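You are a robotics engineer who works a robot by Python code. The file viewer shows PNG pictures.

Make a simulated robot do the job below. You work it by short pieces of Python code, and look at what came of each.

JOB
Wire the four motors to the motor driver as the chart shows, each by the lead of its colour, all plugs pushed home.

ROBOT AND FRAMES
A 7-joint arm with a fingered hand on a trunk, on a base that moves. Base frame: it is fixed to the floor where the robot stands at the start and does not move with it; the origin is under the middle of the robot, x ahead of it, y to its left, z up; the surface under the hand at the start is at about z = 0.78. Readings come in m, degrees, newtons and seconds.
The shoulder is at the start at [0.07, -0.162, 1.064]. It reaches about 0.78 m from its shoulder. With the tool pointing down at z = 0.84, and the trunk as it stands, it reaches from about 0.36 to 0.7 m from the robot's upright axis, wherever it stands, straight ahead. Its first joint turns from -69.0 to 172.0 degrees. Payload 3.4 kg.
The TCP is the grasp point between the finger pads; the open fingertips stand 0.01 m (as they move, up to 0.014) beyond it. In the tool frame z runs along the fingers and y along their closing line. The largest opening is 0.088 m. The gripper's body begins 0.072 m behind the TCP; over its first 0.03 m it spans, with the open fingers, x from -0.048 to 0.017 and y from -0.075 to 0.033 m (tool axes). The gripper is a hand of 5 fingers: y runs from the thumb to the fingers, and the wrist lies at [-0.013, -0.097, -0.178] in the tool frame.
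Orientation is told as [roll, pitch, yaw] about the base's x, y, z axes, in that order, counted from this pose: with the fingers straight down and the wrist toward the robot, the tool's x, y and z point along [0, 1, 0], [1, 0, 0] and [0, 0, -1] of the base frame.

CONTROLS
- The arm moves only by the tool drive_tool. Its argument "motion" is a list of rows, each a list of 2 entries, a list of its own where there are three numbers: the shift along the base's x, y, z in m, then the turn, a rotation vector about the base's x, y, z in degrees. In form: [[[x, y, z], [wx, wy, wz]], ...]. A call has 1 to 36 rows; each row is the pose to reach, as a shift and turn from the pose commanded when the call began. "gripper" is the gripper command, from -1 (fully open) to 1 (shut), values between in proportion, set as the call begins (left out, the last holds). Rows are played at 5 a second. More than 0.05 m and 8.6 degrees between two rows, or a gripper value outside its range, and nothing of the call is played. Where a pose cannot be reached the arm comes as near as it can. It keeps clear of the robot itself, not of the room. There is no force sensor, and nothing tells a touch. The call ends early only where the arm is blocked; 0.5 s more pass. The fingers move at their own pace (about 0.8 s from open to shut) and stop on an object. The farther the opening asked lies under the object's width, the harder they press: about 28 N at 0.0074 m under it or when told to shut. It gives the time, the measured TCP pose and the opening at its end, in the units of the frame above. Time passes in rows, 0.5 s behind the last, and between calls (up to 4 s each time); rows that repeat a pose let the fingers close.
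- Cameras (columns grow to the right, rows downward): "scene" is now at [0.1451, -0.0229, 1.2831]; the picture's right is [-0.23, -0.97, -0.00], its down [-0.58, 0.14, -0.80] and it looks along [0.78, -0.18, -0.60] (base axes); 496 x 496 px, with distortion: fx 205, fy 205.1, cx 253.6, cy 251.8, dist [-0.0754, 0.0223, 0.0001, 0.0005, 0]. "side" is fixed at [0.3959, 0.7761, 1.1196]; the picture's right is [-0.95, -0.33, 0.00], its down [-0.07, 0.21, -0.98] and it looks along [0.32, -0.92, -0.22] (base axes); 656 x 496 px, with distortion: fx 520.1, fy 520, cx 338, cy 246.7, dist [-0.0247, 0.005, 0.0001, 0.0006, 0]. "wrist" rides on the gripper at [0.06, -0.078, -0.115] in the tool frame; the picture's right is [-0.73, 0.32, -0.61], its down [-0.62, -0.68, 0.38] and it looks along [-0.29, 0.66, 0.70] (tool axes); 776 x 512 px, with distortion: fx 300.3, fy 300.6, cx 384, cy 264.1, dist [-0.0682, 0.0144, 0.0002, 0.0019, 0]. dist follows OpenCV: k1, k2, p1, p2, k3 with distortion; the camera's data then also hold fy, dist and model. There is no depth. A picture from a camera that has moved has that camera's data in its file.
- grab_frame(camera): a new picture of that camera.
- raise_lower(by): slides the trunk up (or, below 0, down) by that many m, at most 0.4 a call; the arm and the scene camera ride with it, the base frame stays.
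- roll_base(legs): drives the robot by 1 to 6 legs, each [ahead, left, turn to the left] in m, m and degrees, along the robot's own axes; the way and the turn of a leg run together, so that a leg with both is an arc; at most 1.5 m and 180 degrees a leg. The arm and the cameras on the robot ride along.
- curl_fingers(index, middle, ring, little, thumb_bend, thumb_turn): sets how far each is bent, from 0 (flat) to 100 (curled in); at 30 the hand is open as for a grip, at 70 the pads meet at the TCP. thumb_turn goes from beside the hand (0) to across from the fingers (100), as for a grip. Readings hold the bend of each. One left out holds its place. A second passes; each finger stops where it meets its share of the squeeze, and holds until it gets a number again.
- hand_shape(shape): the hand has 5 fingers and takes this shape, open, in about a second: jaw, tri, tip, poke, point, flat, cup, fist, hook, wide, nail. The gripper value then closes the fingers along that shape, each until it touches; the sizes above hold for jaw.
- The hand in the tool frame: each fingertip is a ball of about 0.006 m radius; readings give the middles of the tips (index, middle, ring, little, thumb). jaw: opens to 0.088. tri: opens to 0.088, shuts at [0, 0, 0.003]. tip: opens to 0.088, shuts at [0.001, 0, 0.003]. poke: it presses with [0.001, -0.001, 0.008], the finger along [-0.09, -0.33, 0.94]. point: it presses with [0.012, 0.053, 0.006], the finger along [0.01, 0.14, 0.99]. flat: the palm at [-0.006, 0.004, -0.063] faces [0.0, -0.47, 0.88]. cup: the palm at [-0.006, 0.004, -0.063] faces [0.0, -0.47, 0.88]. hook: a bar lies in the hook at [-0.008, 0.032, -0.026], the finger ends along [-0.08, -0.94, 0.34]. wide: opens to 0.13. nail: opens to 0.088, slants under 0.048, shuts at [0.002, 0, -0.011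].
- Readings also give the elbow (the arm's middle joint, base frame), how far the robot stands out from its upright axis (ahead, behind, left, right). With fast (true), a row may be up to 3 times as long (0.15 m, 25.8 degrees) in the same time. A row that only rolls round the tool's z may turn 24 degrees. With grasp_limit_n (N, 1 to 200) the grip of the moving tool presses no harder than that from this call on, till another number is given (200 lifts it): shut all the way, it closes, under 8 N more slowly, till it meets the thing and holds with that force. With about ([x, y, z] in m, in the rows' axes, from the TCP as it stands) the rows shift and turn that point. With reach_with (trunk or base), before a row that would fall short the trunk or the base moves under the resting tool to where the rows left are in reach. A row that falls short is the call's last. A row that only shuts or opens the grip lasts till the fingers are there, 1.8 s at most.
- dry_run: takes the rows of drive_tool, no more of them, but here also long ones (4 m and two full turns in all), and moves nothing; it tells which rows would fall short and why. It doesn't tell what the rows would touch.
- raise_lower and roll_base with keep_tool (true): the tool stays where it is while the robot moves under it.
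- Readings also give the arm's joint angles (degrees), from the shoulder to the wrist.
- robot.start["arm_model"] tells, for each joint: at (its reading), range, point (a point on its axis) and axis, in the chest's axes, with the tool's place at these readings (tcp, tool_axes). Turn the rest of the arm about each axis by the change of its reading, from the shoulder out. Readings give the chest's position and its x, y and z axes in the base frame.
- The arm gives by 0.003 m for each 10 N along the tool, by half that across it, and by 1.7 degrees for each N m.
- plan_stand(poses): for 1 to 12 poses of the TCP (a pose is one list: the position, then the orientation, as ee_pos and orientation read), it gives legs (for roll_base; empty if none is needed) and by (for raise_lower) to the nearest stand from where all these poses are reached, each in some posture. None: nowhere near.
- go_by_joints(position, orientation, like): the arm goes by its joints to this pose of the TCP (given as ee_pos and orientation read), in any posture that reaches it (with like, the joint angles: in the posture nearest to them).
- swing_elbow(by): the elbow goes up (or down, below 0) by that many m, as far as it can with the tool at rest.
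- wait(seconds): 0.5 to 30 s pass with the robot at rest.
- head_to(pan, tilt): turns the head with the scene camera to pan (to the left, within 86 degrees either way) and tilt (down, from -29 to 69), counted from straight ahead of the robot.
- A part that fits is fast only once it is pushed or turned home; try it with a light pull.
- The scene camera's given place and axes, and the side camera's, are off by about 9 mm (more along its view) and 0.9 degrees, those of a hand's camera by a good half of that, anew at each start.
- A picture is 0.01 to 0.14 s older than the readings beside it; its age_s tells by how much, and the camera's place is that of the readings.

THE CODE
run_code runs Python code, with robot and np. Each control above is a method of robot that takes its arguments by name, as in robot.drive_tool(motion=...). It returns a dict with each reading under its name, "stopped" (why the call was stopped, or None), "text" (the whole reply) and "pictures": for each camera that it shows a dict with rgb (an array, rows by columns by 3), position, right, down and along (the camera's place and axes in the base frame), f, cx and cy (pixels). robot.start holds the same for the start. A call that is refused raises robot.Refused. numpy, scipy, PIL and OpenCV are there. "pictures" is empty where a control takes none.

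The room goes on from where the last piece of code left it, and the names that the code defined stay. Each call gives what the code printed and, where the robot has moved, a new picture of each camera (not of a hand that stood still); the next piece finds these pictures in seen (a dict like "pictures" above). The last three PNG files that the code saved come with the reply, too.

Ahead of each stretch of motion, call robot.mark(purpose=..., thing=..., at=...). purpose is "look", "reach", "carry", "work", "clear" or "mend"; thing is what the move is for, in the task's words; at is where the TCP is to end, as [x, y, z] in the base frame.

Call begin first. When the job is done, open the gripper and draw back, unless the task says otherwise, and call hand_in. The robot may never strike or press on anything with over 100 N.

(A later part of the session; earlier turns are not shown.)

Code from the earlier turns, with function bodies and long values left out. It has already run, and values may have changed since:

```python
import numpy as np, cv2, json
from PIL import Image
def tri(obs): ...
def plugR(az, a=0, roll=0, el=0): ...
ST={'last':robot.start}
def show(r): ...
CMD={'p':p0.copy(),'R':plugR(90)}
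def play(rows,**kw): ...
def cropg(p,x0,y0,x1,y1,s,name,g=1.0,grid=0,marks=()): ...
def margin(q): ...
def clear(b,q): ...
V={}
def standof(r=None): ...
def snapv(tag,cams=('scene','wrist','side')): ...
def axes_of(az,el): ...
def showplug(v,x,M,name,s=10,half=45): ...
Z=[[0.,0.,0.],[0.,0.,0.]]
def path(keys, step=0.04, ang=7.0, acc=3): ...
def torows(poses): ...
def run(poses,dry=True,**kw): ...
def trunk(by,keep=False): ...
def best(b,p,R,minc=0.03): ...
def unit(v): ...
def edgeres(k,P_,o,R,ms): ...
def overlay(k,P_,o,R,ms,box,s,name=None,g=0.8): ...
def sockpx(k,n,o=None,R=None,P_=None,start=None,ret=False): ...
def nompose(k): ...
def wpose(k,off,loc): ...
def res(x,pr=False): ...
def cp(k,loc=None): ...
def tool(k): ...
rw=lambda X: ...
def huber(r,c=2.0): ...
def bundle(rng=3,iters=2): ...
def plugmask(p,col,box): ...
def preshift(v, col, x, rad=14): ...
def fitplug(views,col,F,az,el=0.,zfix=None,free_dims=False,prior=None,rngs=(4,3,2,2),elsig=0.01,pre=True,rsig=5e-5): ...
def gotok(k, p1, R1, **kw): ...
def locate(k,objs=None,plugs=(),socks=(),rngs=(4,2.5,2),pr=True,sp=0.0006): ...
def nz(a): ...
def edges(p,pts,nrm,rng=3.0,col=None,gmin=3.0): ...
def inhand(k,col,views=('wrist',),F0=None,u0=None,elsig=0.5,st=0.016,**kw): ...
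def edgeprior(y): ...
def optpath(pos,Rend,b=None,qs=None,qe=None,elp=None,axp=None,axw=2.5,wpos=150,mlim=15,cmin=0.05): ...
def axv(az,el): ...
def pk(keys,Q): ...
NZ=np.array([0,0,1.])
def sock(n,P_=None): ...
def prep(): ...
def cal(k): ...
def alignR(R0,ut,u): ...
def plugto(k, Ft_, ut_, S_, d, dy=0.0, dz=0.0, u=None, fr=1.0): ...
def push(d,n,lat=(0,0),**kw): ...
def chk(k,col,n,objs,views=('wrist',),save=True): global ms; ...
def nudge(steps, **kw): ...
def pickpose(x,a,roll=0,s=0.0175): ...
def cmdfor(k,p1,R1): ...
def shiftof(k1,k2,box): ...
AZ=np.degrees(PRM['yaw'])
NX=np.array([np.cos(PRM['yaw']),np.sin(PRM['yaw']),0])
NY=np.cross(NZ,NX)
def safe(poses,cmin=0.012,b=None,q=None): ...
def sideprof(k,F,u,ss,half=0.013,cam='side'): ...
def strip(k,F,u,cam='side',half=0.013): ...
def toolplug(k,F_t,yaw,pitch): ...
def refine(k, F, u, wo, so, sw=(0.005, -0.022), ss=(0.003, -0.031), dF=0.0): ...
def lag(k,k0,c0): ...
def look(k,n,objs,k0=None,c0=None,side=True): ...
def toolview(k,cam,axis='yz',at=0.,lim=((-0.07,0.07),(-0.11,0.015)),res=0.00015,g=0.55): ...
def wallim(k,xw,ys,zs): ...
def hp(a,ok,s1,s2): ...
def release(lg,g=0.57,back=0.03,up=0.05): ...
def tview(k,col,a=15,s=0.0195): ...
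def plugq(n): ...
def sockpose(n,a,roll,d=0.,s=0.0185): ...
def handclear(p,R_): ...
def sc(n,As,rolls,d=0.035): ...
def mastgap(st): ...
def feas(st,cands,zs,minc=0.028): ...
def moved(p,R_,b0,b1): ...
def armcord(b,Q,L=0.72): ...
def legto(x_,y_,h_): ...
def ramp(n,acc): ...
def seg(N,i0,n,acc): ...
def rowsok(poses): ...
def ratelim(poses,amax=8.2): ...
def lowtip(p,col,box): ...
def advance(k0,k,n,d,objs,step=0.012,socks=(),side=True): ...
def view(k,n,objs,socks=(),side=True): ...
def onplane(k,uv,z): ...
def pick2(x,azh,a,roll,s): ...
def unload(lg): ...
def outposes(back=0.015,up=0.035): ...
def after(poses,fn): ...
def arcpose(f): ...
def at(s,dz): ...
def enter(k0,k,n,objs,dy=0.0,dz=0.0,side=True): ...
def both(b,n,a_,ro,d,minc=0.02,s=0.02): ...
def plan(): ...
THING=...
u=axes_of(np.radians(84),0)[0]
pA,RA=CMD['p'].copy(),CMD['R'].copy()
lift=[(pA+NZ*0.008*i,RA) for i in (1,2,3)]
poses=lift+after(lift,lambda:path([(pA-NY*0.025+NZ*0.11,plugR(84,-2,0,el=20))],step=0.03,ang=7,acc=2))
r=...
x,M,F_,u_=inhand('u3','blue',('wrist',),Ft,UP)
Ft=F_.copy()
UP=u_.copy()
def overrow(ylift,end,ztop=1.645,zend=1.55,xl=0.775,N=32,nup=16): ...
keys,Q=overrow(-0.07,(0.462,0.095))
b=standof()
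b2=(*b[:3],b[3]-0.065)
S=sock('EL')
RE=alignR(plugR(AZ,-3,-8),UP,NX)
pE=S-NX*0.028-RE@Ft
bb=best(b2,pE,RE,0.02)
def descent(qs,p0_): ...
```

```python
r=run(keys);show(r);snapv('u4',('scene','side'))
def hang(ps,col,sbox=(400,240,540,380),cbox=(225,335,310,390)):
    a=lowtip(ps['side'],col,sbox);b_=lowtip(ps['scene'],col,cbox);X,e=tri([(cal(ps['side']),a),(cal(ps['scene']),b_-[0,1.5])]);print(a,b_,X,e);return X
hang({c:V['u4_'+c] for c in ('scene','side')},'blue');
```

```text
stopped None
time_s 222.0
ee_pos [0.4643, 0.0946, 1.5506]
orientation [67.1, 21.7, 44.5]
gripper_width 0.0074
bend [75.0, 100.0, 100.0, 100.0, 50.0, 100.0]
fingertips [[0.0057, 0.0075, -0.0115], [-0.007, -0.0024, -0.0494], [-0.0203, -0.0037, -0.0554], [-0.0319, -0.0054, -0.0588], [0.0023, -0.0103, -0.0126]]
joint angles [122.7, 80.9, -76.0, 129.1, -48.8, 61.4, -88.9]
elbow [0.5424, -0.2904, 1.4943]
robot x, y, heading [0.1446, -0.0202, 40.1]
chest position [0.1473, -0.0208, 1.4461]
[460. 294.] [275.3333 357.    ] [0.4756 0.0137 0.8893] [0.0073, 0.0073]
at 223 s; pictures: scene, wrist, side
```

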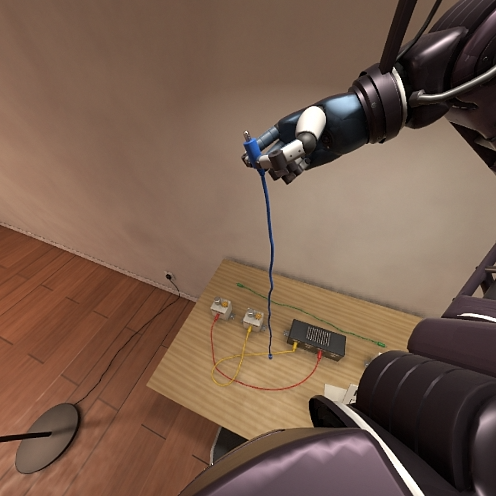

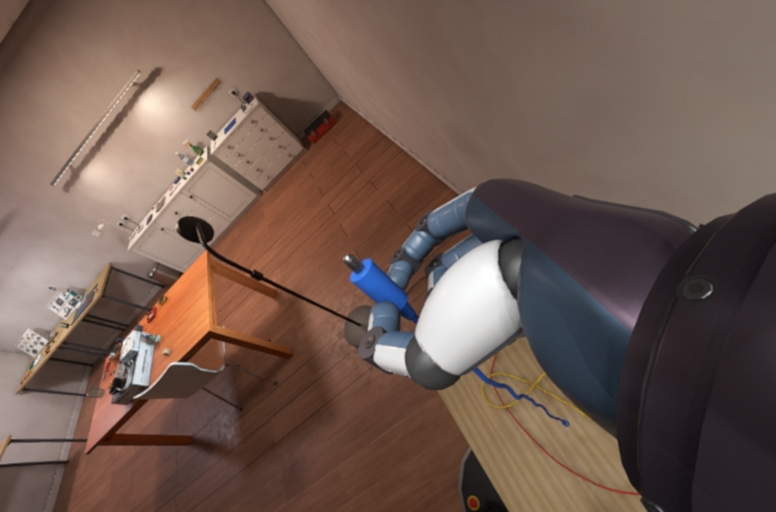

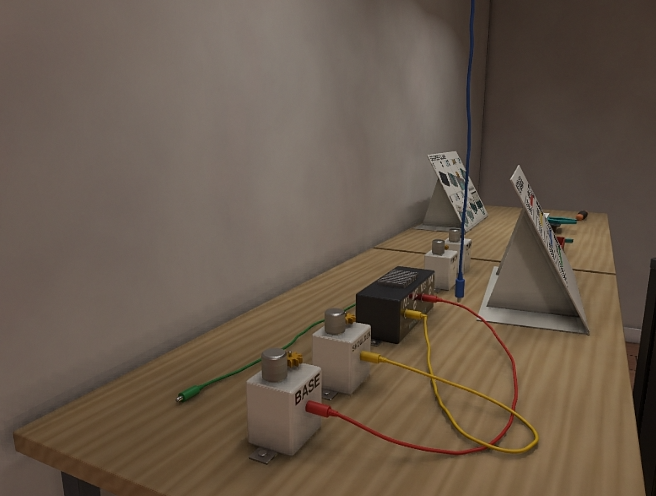

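```python
hang(seen,'blue')
for i in range(5):
    ps=snapv('tmp',('scene','side'));hang(ps,'blue')
snapv('u5');x,M,F_,u_=inhand('u5','blue',('wrist',),Ft,UP);showplug('u5_wrist',x,M[0],'/tmp/a.png',s=8);
```

```text
[459.3529 295.    ] [270. 355.] [0.4753 0.033  0.8939] [0.008, 0.008]
[456.6471 301.    ] [263. 353.] [0.476  0.0579 0.8924] [0.0079, 0.0079]
[456.6471 301.    ] [263. 353.] [0.476  0.0579 0.8924] [0.0079, 0.0079]
[456.6471 301.    ] [263. 353.] [0.476  0.0579 0.8924] [0.0079, 0.0079]
[456.6471 301.    ] [263. 353.] [0.476  0.0579 0.8924] [0.0079, 0.0079]
[456.6471 301.    ] [263. 353.] [0.476  0.0579 0.8924] [0.0079, 0.0079]
u5 ('wrist',) F [0.4711 0.1011 1.5752] az,el [89.5 64.3] | tool F [ 0.0247  0.     -0.0106] yaw,pitch [-2.7 -5.1] pinch at 0.0223 [ 0.0011 -0.0086] [0.24] r 0.00651
at 226 s; pictures: a.png
```

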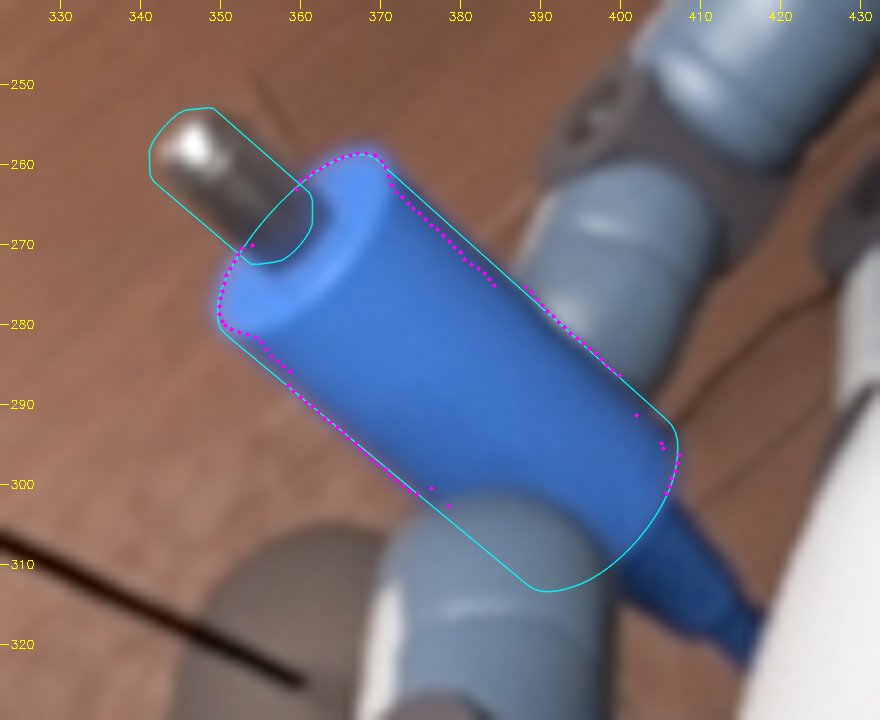

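```python
pA,RA=CMD['p'].copy(),CMD['R'].copy()
poses=[(pA+f*np.array([-0.008,0.048,-0.04]),RA) for f in ramp(8,1)]
r=run(poses);r=trunk(-0.067);show(r);snapv('u6');hang({c:V['u6_'+c] for c in ('scene','side')},'blue',(400,300,540,420))
cropg(V['u6_side'],420,330,520,420,10,'/tmp/a.png',0.7,10);
```

```text
stopped None
time_s 230.1
ee_pos [0.4558, 0.1432, 1.4435]
orientation [67.1, 21.9, 44.2]
gripper_width 0.0075
bend [74.0, 100.0, 100.0, 100.0, 50.0, 100.0]
fingertips [[0.0057, 0.0075, -0.0115], [-0.007, -0.0024, -0.0494], [-0.0203, -0.0037, -0.0554], [-0.0319, -0.0054, -0.0588], [0.0044, -0.012, -0.0125]]
joint angles [119.6, 75.5, -82.7, 134.3, -60.2, 50.3, -82.6]
elbow [0.5609, -0.2686, 1.4295]
robot x, y, heading [0.1446, -0.0202, 40.1]
chest position [0.149, -0.0219, 1.3783]
[454.3125 391.    ] [246.5 355. ] [0.4654 0.1163 0.7843] [0.0074, 0.0074]
at 231 s; pictures: scene, wrist, side, a.png
```

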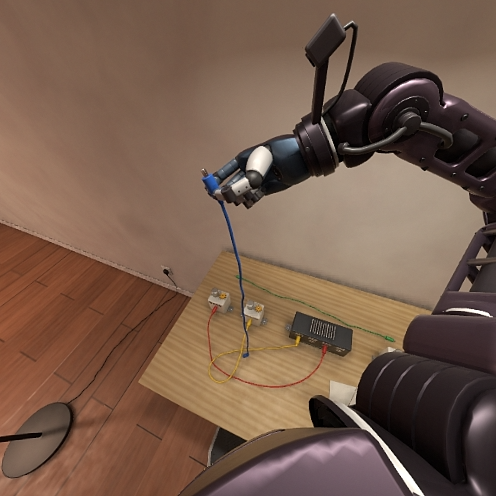

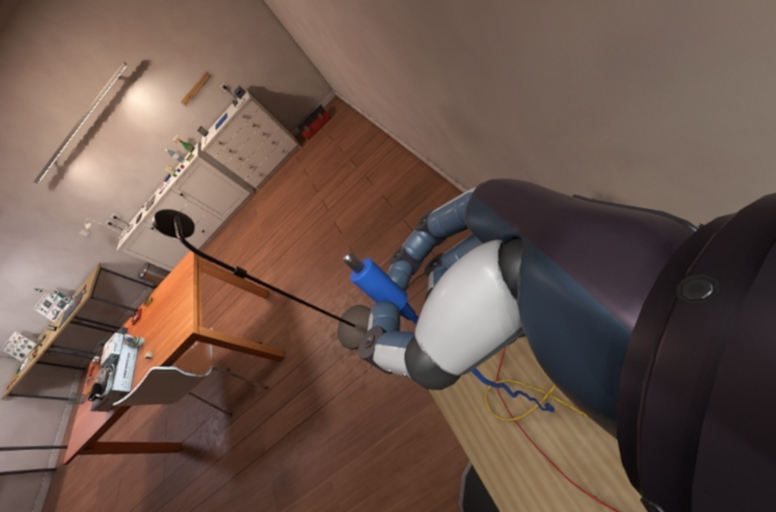

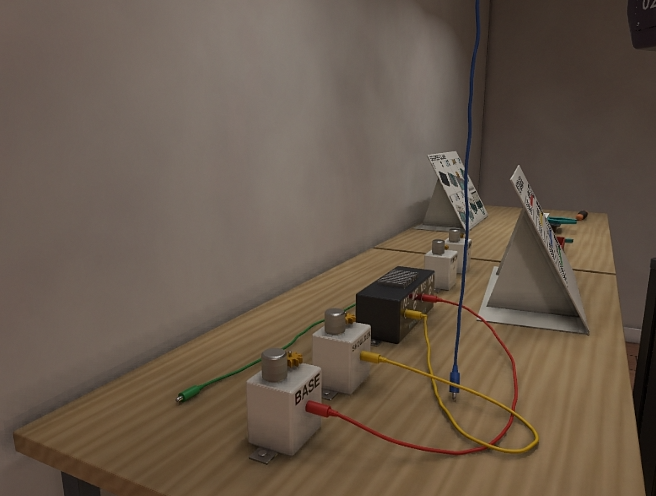

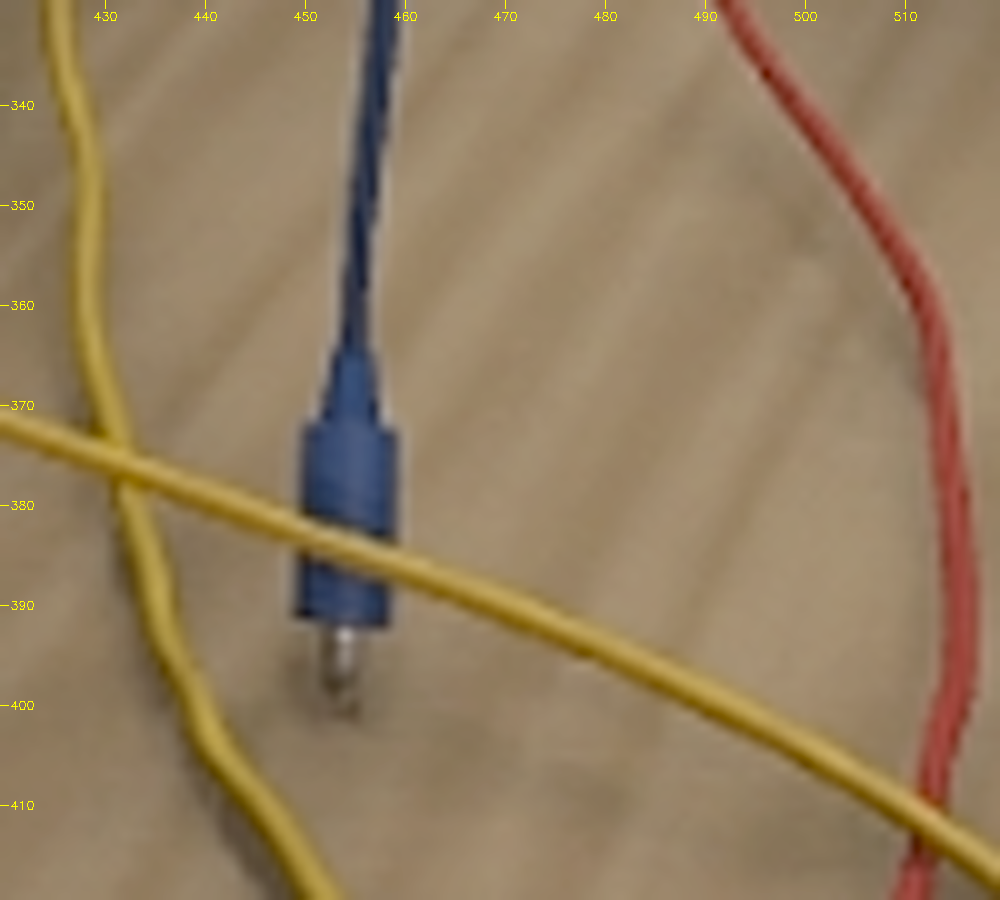

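```python
import inspect,types
names=[k for k,v in globals().items() if isinstance(v,types.FunctionType)]
print(names)
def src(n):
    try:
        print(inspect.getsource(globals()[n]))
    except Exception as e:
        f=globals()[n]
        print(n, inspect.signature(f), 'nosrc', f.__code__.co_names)
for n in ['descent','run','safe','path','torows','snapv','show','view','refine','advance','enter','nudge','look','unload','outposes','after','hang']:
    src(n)
```

```text
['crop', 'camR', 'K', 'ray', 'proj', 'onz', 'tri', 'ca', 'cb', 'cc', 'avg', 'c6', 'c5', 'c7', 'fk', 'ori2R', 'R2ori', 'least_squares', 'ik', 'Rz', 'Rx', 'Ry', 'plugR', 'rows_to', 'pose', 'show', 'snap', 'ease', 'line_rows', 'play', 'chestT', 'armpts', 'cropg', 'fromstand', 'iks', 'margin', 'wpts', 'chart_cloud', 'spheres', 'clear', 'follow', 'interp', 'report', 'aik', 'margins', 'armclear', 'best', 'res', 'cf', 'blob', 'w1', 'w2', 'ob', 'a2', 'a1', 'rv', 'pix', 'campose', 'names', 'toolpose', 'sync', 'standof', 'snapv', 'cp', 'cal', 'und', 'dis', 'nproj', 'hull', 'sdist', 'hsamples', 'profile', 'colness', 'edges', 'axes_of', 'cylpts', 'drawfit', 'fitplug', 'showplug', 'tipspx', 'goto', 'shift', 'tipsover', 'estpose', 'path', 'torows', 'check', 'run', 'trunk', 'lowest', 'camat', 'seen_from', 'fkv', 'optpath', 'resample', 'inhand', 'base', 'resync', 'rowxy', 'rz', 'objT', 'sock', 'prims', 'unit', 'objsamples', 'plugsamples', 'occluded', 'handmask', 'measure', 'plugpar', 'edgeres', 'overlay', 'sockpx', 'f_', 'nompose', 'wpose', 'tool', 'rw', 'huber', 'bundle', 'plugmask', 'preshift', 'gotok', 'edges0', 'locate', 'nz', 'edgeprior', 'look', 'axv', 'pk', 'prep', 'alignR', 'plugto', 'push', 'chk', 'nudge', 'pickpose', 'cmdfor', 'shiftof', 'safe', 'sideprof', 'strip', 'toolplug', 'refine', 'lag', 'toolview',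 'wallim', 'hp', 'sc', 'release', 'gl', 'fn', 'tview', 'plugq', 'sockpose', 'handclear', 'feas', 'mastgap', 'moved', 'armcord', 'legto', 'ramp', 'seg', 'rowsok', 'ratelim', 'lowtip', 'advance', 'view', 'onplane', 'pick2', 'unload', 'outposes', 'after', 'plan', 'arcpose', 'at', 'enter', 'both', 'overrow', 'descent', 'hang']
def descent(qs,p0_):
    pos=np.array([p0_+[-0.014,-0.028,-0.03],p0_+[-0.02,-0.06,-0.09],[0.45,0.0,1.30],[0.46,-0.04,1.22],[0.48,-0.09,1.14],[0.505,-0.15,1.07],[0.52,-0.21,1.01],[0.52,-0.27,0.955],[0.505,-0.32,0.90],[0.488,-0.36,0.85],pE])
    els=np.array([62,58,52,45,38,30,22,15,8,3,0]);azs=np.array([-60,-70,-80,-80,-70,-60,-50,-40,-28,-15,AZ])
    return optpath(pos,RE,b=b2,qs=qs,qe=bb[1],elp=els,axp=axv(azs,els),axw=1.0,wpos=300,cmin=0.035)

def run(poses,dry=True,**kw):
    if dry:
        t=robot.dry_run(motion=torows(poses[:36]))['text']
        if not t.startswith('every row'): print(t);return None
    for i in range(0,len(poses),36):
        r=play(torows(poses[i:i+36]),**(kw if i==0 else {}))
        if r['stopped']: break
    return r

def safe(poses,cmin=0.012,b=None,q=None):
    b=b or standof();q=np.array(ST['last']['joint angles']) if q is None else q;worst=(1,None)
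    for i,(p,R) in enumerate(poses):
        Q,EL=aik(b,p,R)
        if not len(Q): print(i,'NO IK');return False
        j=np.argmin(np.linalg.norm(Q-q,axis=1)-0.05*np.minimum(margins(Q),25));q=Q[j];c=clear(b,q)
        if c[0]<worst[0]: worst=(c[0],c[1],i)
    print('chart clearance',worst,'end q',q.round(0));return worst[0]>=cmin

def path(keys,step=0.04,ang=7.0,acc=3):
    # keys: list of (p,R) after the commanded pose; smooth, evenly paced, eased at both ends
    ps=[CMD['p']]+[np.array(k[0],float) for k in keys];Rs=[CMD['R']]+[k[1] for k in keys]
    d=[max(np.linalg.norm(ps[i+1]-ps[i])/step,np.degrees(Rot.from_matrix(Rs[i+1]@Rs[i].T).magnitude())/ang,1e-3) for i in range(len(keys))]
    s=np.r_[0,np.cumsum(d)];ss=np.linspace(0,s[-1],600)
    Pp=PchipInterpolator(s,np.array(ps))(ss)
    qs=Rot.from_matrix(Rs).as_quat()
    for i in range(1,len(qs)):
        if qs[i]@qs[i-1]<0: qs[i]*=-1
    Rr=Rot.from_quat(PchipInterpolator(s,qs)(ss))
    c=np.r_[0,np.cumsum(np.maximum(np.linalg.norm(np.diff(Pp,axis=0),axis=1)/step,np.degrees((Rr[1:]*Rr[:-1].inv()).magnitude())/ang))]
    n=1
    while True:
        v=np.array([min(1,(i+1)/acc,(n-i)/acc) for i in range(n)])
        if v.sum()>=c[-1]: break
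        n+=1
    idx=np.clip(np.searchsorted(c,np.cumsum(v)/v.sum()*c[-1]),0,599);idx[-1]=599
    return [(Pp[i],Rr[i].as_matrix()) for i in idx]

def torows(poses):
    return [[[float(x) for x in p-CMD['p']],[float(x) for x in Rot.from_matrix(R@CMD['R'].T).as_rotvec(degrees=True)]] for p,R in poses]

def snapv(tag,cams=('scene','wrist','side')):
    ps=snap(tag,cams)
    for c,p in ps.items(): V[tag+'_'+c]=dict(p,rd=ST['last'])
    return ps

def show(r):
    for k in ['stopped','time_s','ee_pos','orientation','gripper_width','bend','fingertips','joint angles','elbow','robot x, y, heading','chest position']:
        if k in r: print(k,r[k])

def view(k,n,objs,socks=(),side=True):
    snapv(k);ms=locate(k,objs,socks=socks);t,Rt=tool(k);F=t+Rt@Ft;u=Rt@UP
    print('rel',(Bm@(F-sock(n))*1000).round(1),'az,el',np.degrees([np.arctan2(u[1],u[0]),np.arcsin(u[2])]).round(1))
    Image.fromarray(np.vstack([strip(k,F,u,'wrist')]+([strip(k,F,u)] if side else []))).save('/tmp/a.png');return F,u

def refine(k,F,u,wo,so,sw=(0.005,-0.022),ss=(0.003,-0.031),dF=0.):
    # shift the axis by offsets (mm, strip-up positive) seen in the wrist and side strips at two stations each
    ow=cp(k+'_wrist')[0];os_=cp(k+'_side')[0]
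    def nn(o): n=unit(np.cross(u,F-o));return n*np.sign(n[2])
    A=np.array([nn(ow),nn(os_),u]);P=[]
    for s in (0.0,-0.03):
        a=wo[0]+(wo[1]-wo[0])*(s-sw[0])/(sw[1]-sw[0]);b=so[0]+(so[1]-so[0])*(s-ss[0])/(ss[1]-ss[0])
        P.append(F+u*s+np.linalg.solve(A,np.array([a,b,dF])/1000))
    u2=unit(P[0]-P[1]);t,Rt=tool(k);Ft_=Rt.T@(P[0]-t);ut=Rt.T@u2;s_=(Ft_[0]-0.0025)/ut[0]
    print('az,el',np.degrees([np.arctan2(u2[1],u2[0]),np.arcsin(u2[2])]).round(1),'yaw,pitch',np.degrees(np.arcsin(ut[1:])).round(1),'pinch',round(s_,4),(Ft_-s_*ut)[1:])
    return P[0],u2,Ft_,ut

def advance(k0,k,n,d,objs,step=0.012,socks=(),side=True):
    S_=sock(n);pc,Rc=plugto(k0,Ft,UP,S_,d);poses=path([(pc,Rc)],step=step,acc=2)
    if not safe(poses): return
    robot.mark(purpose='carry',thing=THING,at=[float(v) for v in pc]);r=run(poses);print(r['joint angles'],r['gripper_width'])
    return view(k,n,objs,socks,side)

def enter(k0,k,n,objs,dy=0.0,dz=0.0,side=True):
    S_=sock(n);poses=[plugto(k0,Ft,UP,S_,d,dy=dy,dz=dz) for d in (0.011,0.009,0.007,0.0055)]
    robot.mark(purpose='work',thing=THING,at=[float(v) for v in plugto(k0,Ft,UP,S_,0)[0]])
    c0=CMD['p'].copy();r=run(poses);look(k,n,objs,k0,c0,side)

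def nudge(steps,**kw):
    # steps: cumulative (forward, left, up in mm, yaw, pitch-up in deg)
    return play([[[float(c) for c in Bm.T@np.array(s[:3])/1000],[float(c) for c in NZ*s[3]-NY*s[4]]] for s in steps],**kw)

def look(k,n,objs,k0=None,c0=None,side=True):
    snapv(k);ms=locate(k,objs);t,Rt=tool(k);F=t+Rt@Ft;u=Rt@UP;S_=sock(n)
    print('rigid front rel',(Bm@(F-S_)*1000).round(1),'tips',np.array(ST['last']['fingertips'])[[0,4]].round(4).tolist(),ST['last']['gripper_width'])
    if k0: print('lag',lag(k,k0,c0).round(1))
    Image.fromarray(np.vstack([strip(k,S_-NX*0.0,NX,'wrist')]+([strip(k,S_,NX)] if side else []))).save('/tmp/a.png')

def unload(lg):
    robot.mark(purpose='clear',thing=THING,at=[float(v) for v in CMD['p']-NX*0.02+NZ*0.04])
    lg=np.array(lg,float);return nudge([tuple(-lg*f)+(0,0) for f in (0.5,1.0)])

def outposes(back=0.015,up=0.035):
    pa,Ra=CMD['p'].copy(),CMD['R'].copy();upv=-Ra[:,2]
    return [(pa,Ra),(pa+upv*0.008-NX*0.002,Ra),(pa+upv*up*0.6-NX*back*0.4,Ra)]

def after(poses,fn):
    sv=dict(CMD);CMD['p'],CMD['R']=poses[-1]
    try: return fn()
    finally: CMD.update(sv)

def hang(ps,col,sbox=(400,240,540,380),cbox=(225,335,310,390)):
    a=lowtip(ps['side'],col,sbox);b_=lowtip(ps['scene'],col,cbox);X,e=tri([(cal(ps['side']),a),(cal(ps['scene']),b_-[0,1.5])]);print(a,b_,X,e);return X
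at 231 s; pictures: none, as the robot has not moved
```

```python
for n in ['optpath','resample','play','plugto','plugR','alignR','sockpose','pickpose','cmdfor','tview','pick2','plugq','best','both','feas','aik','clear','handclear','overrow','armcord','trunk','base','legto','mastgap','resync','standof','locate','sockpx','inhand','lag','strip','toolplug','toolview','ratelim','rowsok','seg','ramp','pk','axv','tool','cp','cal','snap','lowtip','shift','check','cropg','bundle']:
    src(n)
ps=snapv('v0')
Image.fromarray(ps['scene']['rgb']).resize((992,992)).save('/tmp/a.png')
Image.fromarray(ps['side']['rgb']).resize((1312,992)).save('/tmp/b.png')
Image.fromarray(ps['wrist']['rgb']).save('/tmp/c.png')
```

```text
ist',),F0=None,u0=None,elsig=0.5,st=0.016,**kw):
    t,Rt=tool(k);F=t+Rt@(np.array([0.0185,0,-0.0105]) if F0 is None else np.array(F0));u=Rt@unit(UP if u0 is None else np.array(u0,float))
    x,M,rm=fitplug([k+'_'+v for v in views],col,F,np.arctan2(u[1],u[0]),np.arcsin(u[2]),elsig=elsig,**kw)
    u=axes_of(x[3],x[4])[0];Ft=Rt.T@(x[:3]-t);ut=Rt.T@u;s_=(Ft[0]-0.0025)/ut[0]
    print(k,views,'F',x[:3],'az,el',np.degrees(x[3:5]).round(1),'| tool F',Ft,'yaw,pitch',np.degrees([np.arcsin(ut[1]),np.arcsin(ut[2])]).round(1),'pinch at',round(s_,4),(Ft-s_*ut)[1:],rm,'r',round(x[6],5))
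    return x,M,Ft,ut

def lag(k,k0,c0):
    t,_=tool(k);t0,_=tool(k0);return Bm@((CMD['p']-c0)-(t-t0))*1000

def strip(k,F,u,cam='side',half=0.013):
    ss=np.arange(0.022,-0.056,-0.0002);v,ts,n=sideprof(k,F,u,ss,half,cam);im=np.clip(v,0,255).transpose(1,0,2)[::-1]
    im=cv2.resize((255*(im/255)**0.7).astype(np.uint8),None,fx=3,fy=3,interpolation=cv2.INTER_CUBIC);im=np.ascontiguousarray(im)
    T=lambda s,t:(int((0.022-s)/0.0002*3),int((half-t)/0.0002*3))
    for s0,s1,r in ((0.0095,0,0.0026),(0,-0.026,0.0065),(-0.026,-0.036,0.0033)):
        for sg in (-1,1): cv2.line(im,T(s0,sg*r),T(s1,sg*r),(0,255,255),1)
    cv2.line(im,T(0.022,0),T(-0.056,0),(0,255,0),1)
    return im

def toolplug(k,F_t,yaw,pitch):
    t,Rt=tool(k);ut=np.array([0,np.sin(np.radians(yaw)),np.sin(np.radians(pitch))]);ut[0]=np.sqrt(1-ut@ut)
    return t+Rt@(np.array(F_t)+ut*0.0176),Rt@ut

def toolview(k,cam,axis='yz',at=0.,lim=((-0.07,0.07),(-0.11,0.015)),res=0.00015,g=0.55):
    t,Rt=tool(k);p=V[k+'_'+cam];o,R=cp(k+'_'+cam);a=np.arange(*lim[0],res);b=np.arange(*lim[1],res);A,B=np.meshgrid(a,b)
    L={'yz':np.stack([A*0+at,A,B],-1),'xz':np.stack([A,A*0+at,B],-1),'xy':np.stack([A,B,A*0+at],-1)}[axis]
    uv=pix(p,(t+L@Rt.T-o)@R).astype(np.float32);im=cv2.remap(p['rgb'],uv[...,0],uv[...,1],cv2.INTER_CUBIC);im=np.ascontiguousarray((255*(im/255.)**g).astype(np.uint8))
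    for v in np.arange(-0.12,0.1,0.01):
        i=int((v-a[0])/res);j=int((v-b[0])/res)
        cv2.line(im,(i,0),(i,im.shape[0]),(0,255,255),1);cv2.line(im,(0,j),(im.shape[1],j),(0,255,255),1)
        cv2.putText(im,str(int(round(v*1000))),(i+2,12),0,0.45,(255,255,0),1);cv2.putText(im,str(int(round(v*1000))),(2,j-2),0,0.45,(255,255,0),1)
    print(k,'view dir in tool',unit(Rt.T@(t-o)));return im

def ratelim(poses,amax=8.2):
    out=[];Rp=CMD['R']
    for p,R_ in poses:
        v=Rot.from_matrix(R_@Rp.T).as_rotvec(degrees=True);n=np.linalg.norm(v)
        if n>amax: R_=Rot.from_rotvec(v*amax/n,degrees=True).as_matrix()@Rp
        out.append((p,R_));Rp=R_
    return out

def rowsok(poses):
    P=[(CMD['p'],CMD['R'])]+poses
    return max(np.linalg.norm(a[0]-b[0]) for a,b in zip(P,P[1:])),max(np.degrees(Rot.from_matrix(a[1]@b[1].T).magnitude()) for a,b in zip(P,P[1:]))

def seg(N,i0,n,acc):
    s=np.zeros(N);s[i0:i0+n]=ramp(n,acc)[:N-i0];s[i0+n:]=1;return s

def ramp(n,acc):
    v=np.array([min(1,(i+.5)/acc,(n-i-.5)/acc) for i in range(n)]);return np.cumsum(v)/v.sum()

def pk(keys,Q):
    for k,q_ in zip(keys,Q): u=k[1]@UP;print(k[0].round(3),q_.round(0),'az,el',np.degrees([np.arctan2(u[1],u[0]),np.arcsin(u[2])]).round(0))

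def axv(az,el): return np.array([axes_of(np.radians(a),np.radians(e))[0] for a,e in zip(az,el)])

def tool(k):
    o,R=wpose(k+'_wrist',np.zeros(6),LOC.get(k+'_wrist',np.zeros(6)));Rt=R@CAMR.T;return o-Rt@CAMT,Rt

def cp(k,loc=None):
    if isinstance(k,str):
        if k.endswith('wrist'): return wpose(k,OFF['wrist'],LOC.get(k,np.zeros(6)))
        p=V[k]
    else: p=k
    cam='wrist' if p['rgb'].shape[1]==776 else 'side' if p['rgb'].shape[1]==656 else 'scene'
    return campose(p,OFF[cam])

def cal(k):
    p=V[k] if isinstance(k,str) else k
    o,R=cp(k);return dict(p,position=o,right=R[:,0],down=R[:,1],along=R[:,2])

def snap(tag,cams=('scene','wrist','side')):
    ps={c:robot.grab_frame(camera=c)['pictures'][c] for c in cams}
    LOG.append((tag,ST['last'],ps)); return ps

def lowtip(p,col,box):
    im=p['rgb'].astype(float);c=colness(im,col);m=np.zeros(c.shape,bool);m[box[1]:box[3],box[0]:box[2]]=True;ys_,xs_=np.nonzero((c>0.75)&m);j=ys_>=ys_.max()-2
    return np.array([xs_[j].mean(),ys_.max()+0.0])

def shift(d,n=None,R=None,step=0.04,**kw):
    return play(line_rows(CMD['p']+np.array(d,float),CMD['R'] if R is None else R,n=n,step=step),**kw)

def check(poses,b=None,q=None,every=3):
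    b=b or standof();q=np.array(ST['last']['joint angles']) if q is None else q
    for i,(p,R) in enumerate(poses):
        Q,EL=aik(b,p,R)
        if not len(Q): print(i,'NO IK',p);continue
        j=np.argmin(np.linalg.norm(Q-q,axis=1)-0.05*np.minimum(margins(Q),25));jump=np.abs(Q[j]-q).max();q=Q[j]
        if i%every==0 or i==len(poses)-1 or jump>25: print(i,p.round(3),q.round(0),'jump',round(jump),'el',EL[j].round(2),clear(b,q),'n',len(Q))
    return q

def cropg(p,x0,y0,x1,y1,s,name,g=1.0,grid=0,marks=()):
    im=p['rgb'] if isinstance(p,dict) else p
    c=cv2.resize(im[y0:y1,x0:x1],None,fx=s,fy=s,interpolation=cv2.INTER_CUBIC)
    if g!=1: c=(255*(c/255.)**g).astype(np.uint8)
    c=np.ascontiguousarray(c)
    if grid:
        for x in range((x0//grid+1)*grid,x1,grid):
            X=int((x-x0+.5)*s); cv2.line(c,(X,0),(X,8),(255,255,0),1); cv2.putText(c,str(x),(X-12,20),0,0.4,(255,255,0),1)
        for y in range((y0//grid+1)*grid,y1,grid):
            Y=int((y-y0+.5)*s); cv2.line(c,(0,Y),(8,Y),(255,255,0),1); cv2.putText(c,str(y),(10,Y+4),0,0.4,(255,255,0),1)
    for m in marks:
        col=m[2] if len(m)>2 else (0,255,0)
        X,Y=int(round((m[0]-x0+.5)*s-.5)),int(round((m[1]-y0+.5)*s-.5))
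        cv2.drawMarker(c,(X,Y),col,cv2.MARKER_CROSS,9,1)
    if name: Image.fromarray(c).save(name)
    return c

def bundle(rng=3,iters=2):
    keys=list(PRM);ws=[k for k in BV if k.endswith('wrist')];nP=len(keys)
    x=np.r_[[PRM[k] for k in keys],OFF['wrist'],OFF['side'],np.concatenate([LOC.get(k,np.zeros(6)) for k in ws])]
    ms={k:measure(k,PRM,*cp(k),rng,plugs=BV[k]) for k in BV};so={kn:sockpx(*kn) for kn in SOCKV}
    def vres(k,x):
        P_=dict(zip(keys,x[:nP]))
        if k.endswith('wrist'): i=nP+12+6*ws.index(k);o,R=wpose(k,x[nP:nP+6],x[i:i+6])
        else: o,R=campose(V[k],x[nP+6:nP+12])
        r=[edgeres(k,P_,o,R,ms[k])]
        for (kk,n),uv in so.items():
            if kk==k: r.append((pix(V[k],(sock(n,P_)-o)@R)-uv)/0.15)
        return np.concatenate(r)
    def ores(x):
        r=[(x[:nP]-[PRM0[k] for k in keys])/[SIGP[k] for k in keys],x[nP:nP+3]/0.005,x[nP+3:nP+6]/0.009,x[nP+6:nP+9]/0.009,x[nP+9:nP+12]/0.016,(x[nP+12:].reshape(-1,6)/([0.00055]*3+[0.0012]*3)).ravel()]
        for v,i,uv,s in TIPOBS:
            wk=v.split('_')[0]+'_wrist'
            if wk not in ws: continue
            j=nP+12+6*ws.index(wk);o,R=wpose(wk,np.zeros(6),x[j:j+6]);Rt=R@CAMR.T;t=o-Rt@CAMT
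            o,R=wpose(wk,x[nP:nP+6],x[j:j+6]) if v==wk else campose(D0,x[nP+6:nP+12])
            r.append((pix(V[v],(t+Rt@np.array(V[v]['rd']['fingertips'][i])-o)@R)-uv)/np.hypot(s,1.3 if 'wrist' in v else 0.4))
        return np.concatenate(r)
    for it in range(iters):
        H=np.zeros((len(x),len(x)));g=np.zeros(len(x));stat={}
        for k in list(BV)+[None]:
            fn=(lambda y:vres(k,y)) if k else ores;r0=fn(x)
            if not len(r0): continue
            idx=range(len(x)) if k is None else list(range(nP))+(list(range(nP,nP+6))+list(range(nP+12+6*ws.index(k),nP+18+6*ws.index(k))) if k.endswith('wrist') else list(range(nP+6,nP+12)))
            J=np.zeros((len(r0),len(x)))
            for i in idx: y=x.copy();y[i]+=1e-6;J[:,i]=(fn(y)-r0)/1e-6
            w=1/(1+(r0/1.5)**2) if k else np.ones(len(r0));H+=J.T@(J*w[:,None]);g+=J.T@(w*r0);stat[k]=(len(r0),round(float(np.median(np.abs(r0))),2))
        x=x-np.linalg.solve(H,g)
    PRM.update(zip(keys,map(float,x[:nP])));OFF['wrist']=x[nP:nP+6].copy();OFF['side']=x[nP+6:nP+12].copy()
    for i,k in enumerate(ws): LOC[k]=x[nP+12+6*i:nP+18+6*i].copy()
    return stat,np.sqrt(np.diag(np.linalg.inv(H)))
at 231 s; pictures: a.png, b.png, c.png
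```

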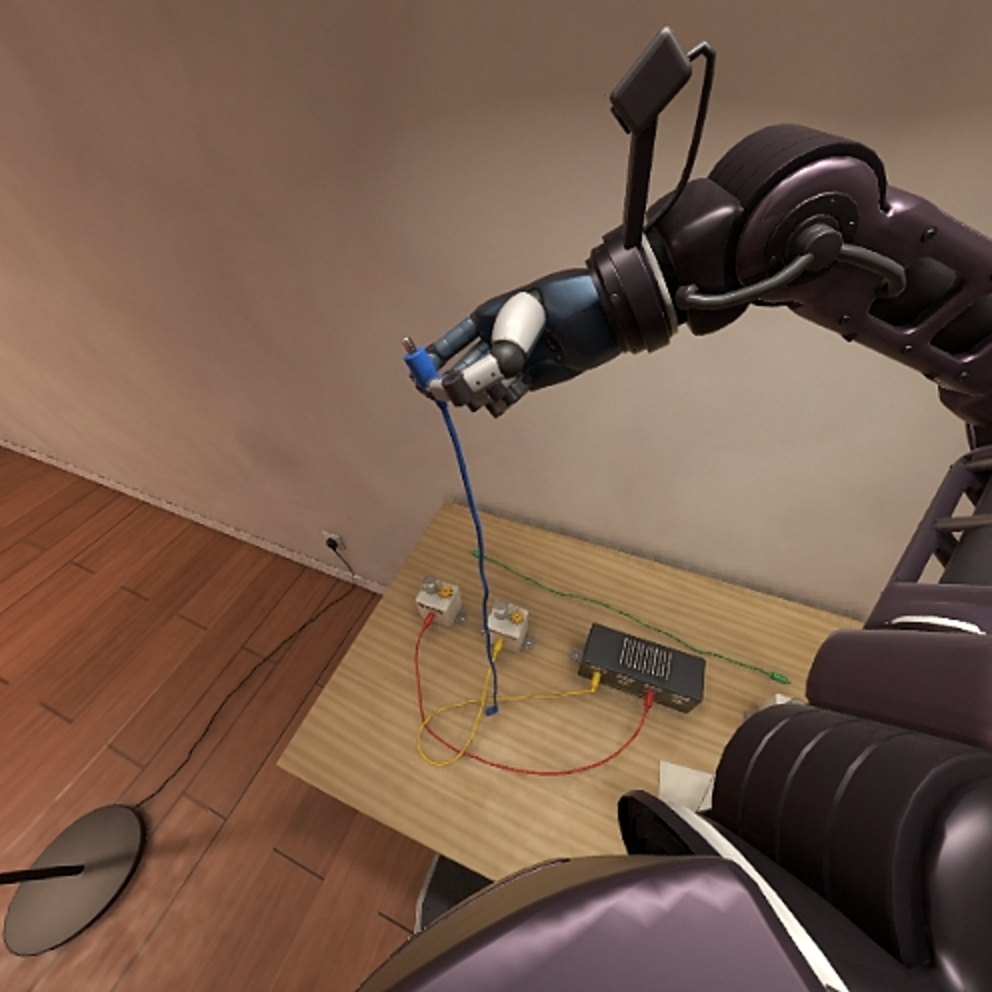

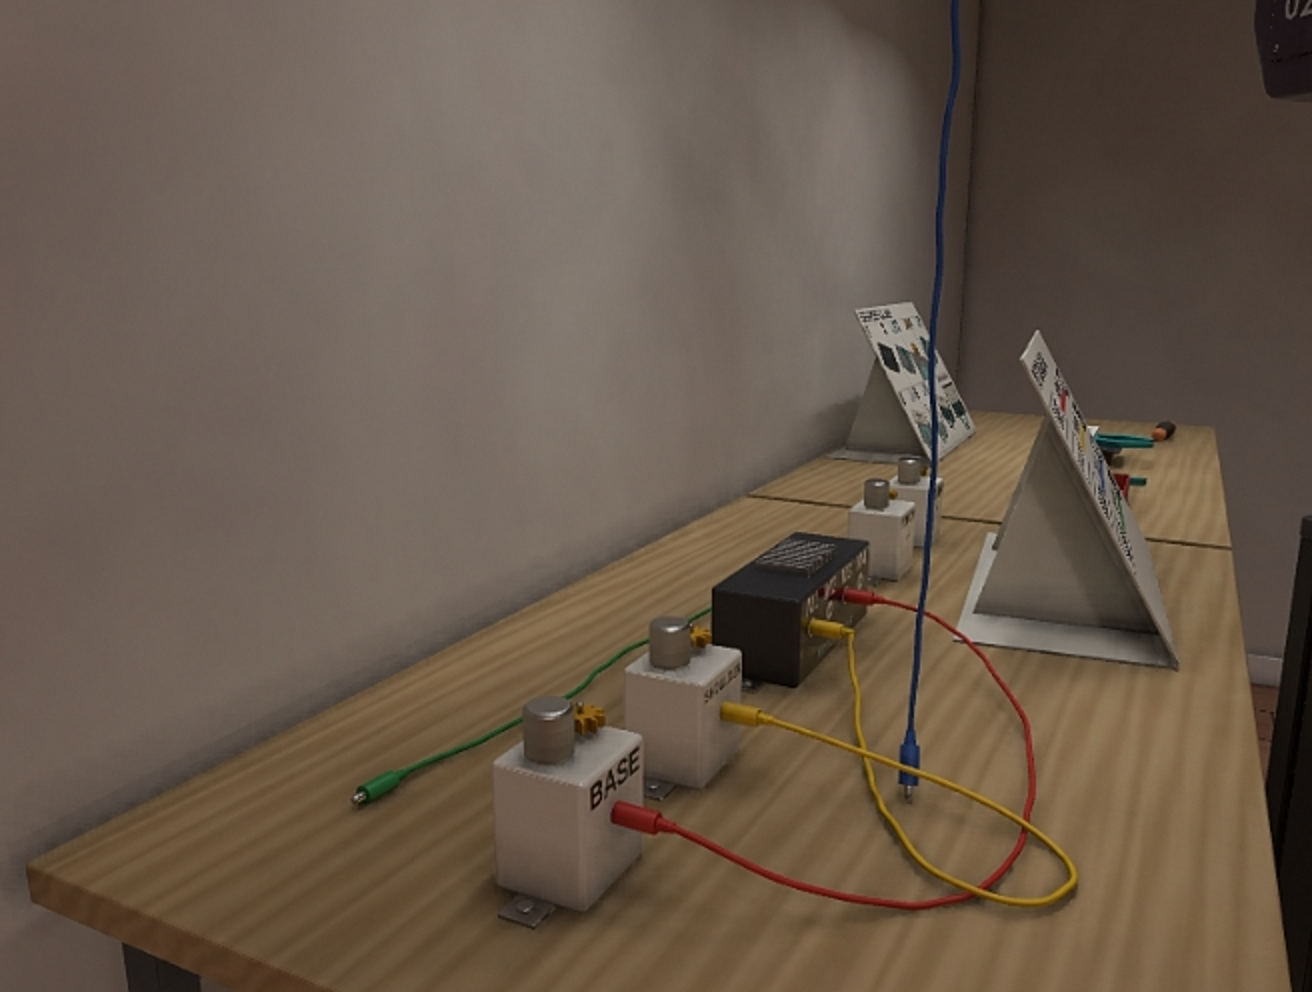

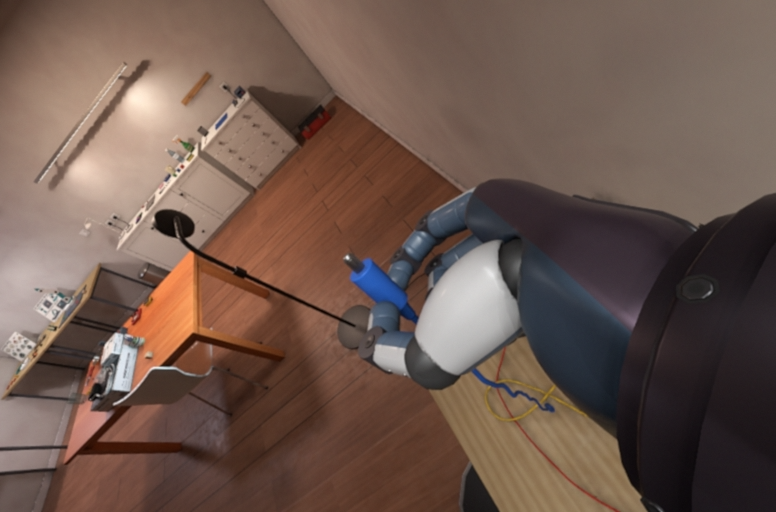

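```python
b=standof();print(b,CMD['p'])
p0_=CMD['p'].copy()
pos=np.array([p0_+[-0.018,-0.03,-0.013],p0_+[-0.038,-0.068,-0.042],p0_+[-0.052,-0.108,-0.088],[0.41,-0.01,1.29],[0.435,-0.055,1.215],[0.475,-0.10,1.14],[0.505,-0.155,1.07],[0.52,-0.21,1.01],[0.52,-0.27,0.955],[0.505,-0.32,0.90],[0.488,-0.36,0.85],pE])
els=np.array([63,61,58,52,45,38,30,22,15,8,3,0]);azs=np.array([85,80,72,62,50,38,25,15,5,0,-4,AZ])
u=CMD['R']@UP;print(np.degrees([np.arctan2(u[1],u[0]),np.arcsin(u[2])]))
keys,Q=optpath(pos,RE,b=b,qe=bb[1],elp=els,axp=axv(azs,els),axw=1.5,wpos=400,cmin=0.035)
pk(keys,Q)
for q in Q: print(clear(b,q),round(margin(q)) if True else '')
print(armcord(b,Q))
```

```text
(0.149, -0.0219, 40.1, 1.3783) [0.454 0.143 1.443]
[91.8181 63.0004]
[0.436 0.113 1.43 ] [ 114.   77.  -82.  130.  -41.   57. -100.] az,el [90. 57.]
[0.416 0.075 1.401] [ 105.   80.  -84.  130.  -27.   63. -115.] az,el [87. 53.]
[0.403 0.035 1.355] [  94.   87.  -90.  133.  -21.   67. -127.] az,el [78. 48.]
[ 0.411 -0.009  1.29 ] [  83.  100.  -97.  134.  -25.   69. -132.] az,el [66. 37.]
[ 0.435 -0.055  1.215] [  74.  110. -101.  130.  -36.   67. -129.] az,el [57. 24.]
[ 0.475 -0.1    1.14 ] [  69.  113. -104.  124.  -51.   59. -119.] az,el [47. 12.]
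[ 0.505 -0.155  1.07 ] [  63.  112. -107.  118.  -65.   52. -102.] az,el [36.  0.]
[ 0.52 -0.21  1.01] [  57.  107. -111.  112.  -79.   46.  -81.] az,el [24. -8.]
[ 0.52  -0.27   0.955] [  50.  100. -114.  105.  -92.   44.  -58.] az,el [ 10. -14.]
[ 0.505 -0.32   0.9  ] [  43.   88. -118.   97. -104.   44.  -33.] az,el [ -1. -15.]
[ 0.488 -0.36   0.85 ] [  36.   76. -123.   89. -116.   46.   -9.] az,el [-6. -9.]
[ 0.472 -0.374  0.814] [  30.   64. -127.   83. -126.   50.   16.] az,el [-6.  0.]
(0.29, 'upper') 14
(0.285, 'upper') 14
(0.276, 'upper') 11
(0.235, 'hand') 10
(0.153, 'hand') 14
(0.089, 'hand') 20
(0.062, 'hand') 26
(0.076, 'hand') 32
(0.085, 'hand') 33
(0.079, 'hand') 29
(0.06, 'fore') 24
(0.028, 'fore') 20
[0.25, 0.21, 0.17, None, None, None, None, None, None, None, None, None]
at 231 s; pictures: none, as the robot has not moved
```

```python
for azs,axw in (([85,80,72,62,50,38,25,15,5,0,-4,AZ],4),([70,45,25,5,-10,-20,-25,-25,-22,-18,-12,AZ],2.5),([80,65,50,35,20,10,0,-5,-8,-8,-7,AZ],2.5)):
    keys,Q=optpath(pos,RE,b=b,qe=bb[1],elp=els,axp=axv(np.array(azs),els),axw=axw,wpos=400,cmin=0.035)
    pk(keys,Q);print([clear(b,q)[0] for q in Q],[round(margin(q)) for q in Q],np.abs(np.diff(np.vstack([ST['last']['joint angles'],Q]),axis=0)).sum().round(), len(path(keys,step=0.04,ang=7.5)))
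```

```text
[0.436 0.113 1.43 ] [ 115.   77.  -84.  130.  -40.   57. -101.] az,el [92. 58.]
[0.416 0.075 1.401] [ 108.   80.  -88.  130.  -26.   63. -119.] az,el [90. 55.]
[0.403 0.035 1.355] [  99.   87.  -95.  133.  -20.   67. -132.] az,el [81. 52.]
[ 0.411 -0.009  1.29 ] [  89.  100. -103.  133.  -24.   69. -139.] az,el [66. 44.]
[ 0.435 -0.055  1.215] [  82.  113. -109.  130.  -36.   65. -138.] az,el [55. 33.]
[ 0.475 -0.1    1.14 ] [  78.  119. -113.  126.  -50.   54. -128.] az,el [44. 23.]
[ 0.505 -0.155  1.07 ] [  72.  119. -118.  121.  -65.   42. -110.] az,el [32. 12.]
[ 0.52 -0.21  1.01] [  66.  113. -122.  115.  -79.   34.  -88.] az,el [20.  3.]
[ 0.52  -0.27   0.955] [  58.  104. -125.  107.  -92.   31.  -62.] az,el [ 9. -5.]
[ 0.505 -0.32   0.9  ] [  49.   91. -128.   98. -104.   32.  -35.] az,el [ -0. -10.]
[ 0.488 -0.36   0.85 ] [  41.   77. -130.   89. -115.   39.   -8.] az,el [-6. -9.]
[ 0.472 -0.374  0.814] [  34.   63. -132.   83. -125.   48.   17.] az,el [-6.  0.]
[0.29, 0.285, 0.277, 0.238, 0.153, 0.087, 0.061, 0.078, 0.079, 0.07, 0.057, 0.028] [14, 14, 11, 11, 14, 18, 23, 25, 22, 19, 17, 15] 725.0 33
[0.436 0.113 1.43 ] [ 116.   77.  -84.  130.  -40.   57. -100.] az,el [89. 57.]
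[0.416 0.075 1.401] [ 109.   81.  -89.  130.  -25.   63. -116.] az,el [85. 53.]
[0.403 0.035 1.355] [ 100.   88.  -98.  133.  -19.   67. -128.] az,el [75. 47.]
[ 0.411 -0.009  1.29 ] [  90.  102. -107.  133.  -23.   68. -133.] az,el [59. 36.]
[ 0.435 -0.055  1.215] [  83.  115. -114.  130.  -32.   64. -129.] az,el [43. 22.]
[ 0.475 -0.1    1.14 ] [  79.  121. -118.  125.  -44.   53. -116.] az,el [27. 11.]
[ 0.505 -0.155  1.07 ] [  74.  120. -121.  120.  -58.   42.  -97.] az,el [13.  1.]
[ 0.52 -0.21  1.01] [  67.  114. -124.  113.  -71.   35.  -75.] az,el [ 1. -5.]
[ 0.52  -0.27   0.955] [  59.  104. -126.  106.  -84.   33.  -51.] az,el [-9. -9.]
[ 0.505 -0.32   0.9  ] [  50.   91. -128.   97.  -98.   35.  -27.] az,el [-13. -10.]
[ 0.488 -0.36   0.851] [  41.   76. -130.   88. -112.   40.   -5.] az,el [-12.  -7.]
[ 0.472 -0.374  0.814] [  34.   63. -132.   83. -125.   48.   17.] az,el [-6.  0.]
[0.291, 0.285, 0.276, 0.23, 0.142, 0.079, 0.048, 0.061, 0.069, 0.071, 0.06, 0.028] [14, 14, 11, 11, 14, 19, 24, 23, 21, 19, 17, 15] 714.0 34
[0.436 0.113 1.43 ] [ 115.   77.  -84.  130.  -40.   57. -100.] az,el [90. 57.]
[0.416 0.075 1.401] [ 108.   80.  -88.  130.  -26.   63. -116.] az,el [86. 53.]
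[0.403 0.035 1.355] [  99.   87.  -95.  133.  -20.   67. -128.] az,el [77. 48.]
[ 0.411 -0.009  1.29 ] [  88.  101. -104.  133.  -24.   69. -133.] az,el [62. 37.]
[ 0.435 -0.055  1.215] [  81.  113. -109.  130.  -34.   65. -130.] az,el [49. 24.]
[ 0.475 -0.1    1.14 ] [  76.  118. -113.  125.  -48.   55. -118.] az,el [36. 13.]
[ 0.505 -0.155  1.07 ] [  71.  117. -117.  119.  -62.   45. -100.] az,el [23.  3.]
[ 0.52 -0.21  1.01] [  65.  112. -120.  113.  -75.   39.  -79.] az,el [11. -4.]
[ 0.52  -0.27   0.955] [  57.  103. -123.  106.  -88.   36.  -55.] az,el [  0. -10.]
[ 0.505 -0.32   0.9  ] [  49.   90. -126.   97. -101.   37.  -30.] az,el [ -7. -12.]
[ 0.488 -0.36   0.85 ] [  40.   76. -129.   89. -114.   41.   -6.] az,el [-9. -8.]
[ 0.472 -0.374  0.814] [  34.   63. -132.   83. -125.   48.   17.] az,el [-6.  0.]
[0.29, 0.285, 0.276, 0.232, 0.147, 0.083, 0.054, 0.071, 0.076, 0.073, 0.059, 0.028] [14, 14, 11, 11, 14, 19, 25, 27, 24, 21, 18, 15] 701.0 33
at 231 s; pictures: none, as the robot has not moved
```

```python
keys,Q=optpath(pos,RE,b=b,qe=bb[1],elp=els,axp=axv(np.array([85,80,72,62,50,38,25,15,5,0,-4,AZ]),els),axw=4,wpos=400,cmin=0.035)
KD=keys;QD=Q
poses=path(keys[:5],step=0.025,ang=6.5,acc=3);print(len(poses),rowsok(poses))
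if safe(poses):
    robot.mark(purpose='carry',thing='blue lead',at=[float(v) for v in pE])
    r=run(poses);show(r)
    ps=snapv('v1')
    cropg(ps['scene'],150,220,400,440,4,'/tmp/a.png',g=0.8);cropg(ps['side'],280,180,600,470,3,'/tmp/b.png',g=0.8);Image.fromarray(ps['wrist']['rgb']).save('/tmp/c.png')
```

```text
17 (np.float64(0.024345092985409045), np.float64(6.373795858484561))
chart clearance (0.153, 'hand', 16) end q [ 113.  120. -127.  130.  -46.   77. -123.]
stopped None
time_s 235.9
ee_pos [0.4385, -0.0552, 1.2154]
orientation [98.3, 59.0, 69.4]
gripper_width 0.0074
bend [74.0, 100.0, 100.0, 100.0, 50.0, 100.0]
fingertips [[0.0057, 0.0075, -0.0115], [-0.007, -0.0024, -0.0494], [-0.0203, -0.0037, -0.0554], [-0.0319, -0.0054, -0.0588], [0.0042, -0.011, -0.0118]]
joint angles [78.2, 111.9, -105.2, 129.3, -34.4, 65.0, -139.0]
elbow [0.428, -0.3809, 1.3875]
robot x, y, heading [0.1446, -0.0202, 40.1]
chest position [0.1475, -0.0218, 1.3761]
at 238 s; pictures: scene, wrist, side, a.png, b.png, c.png
```

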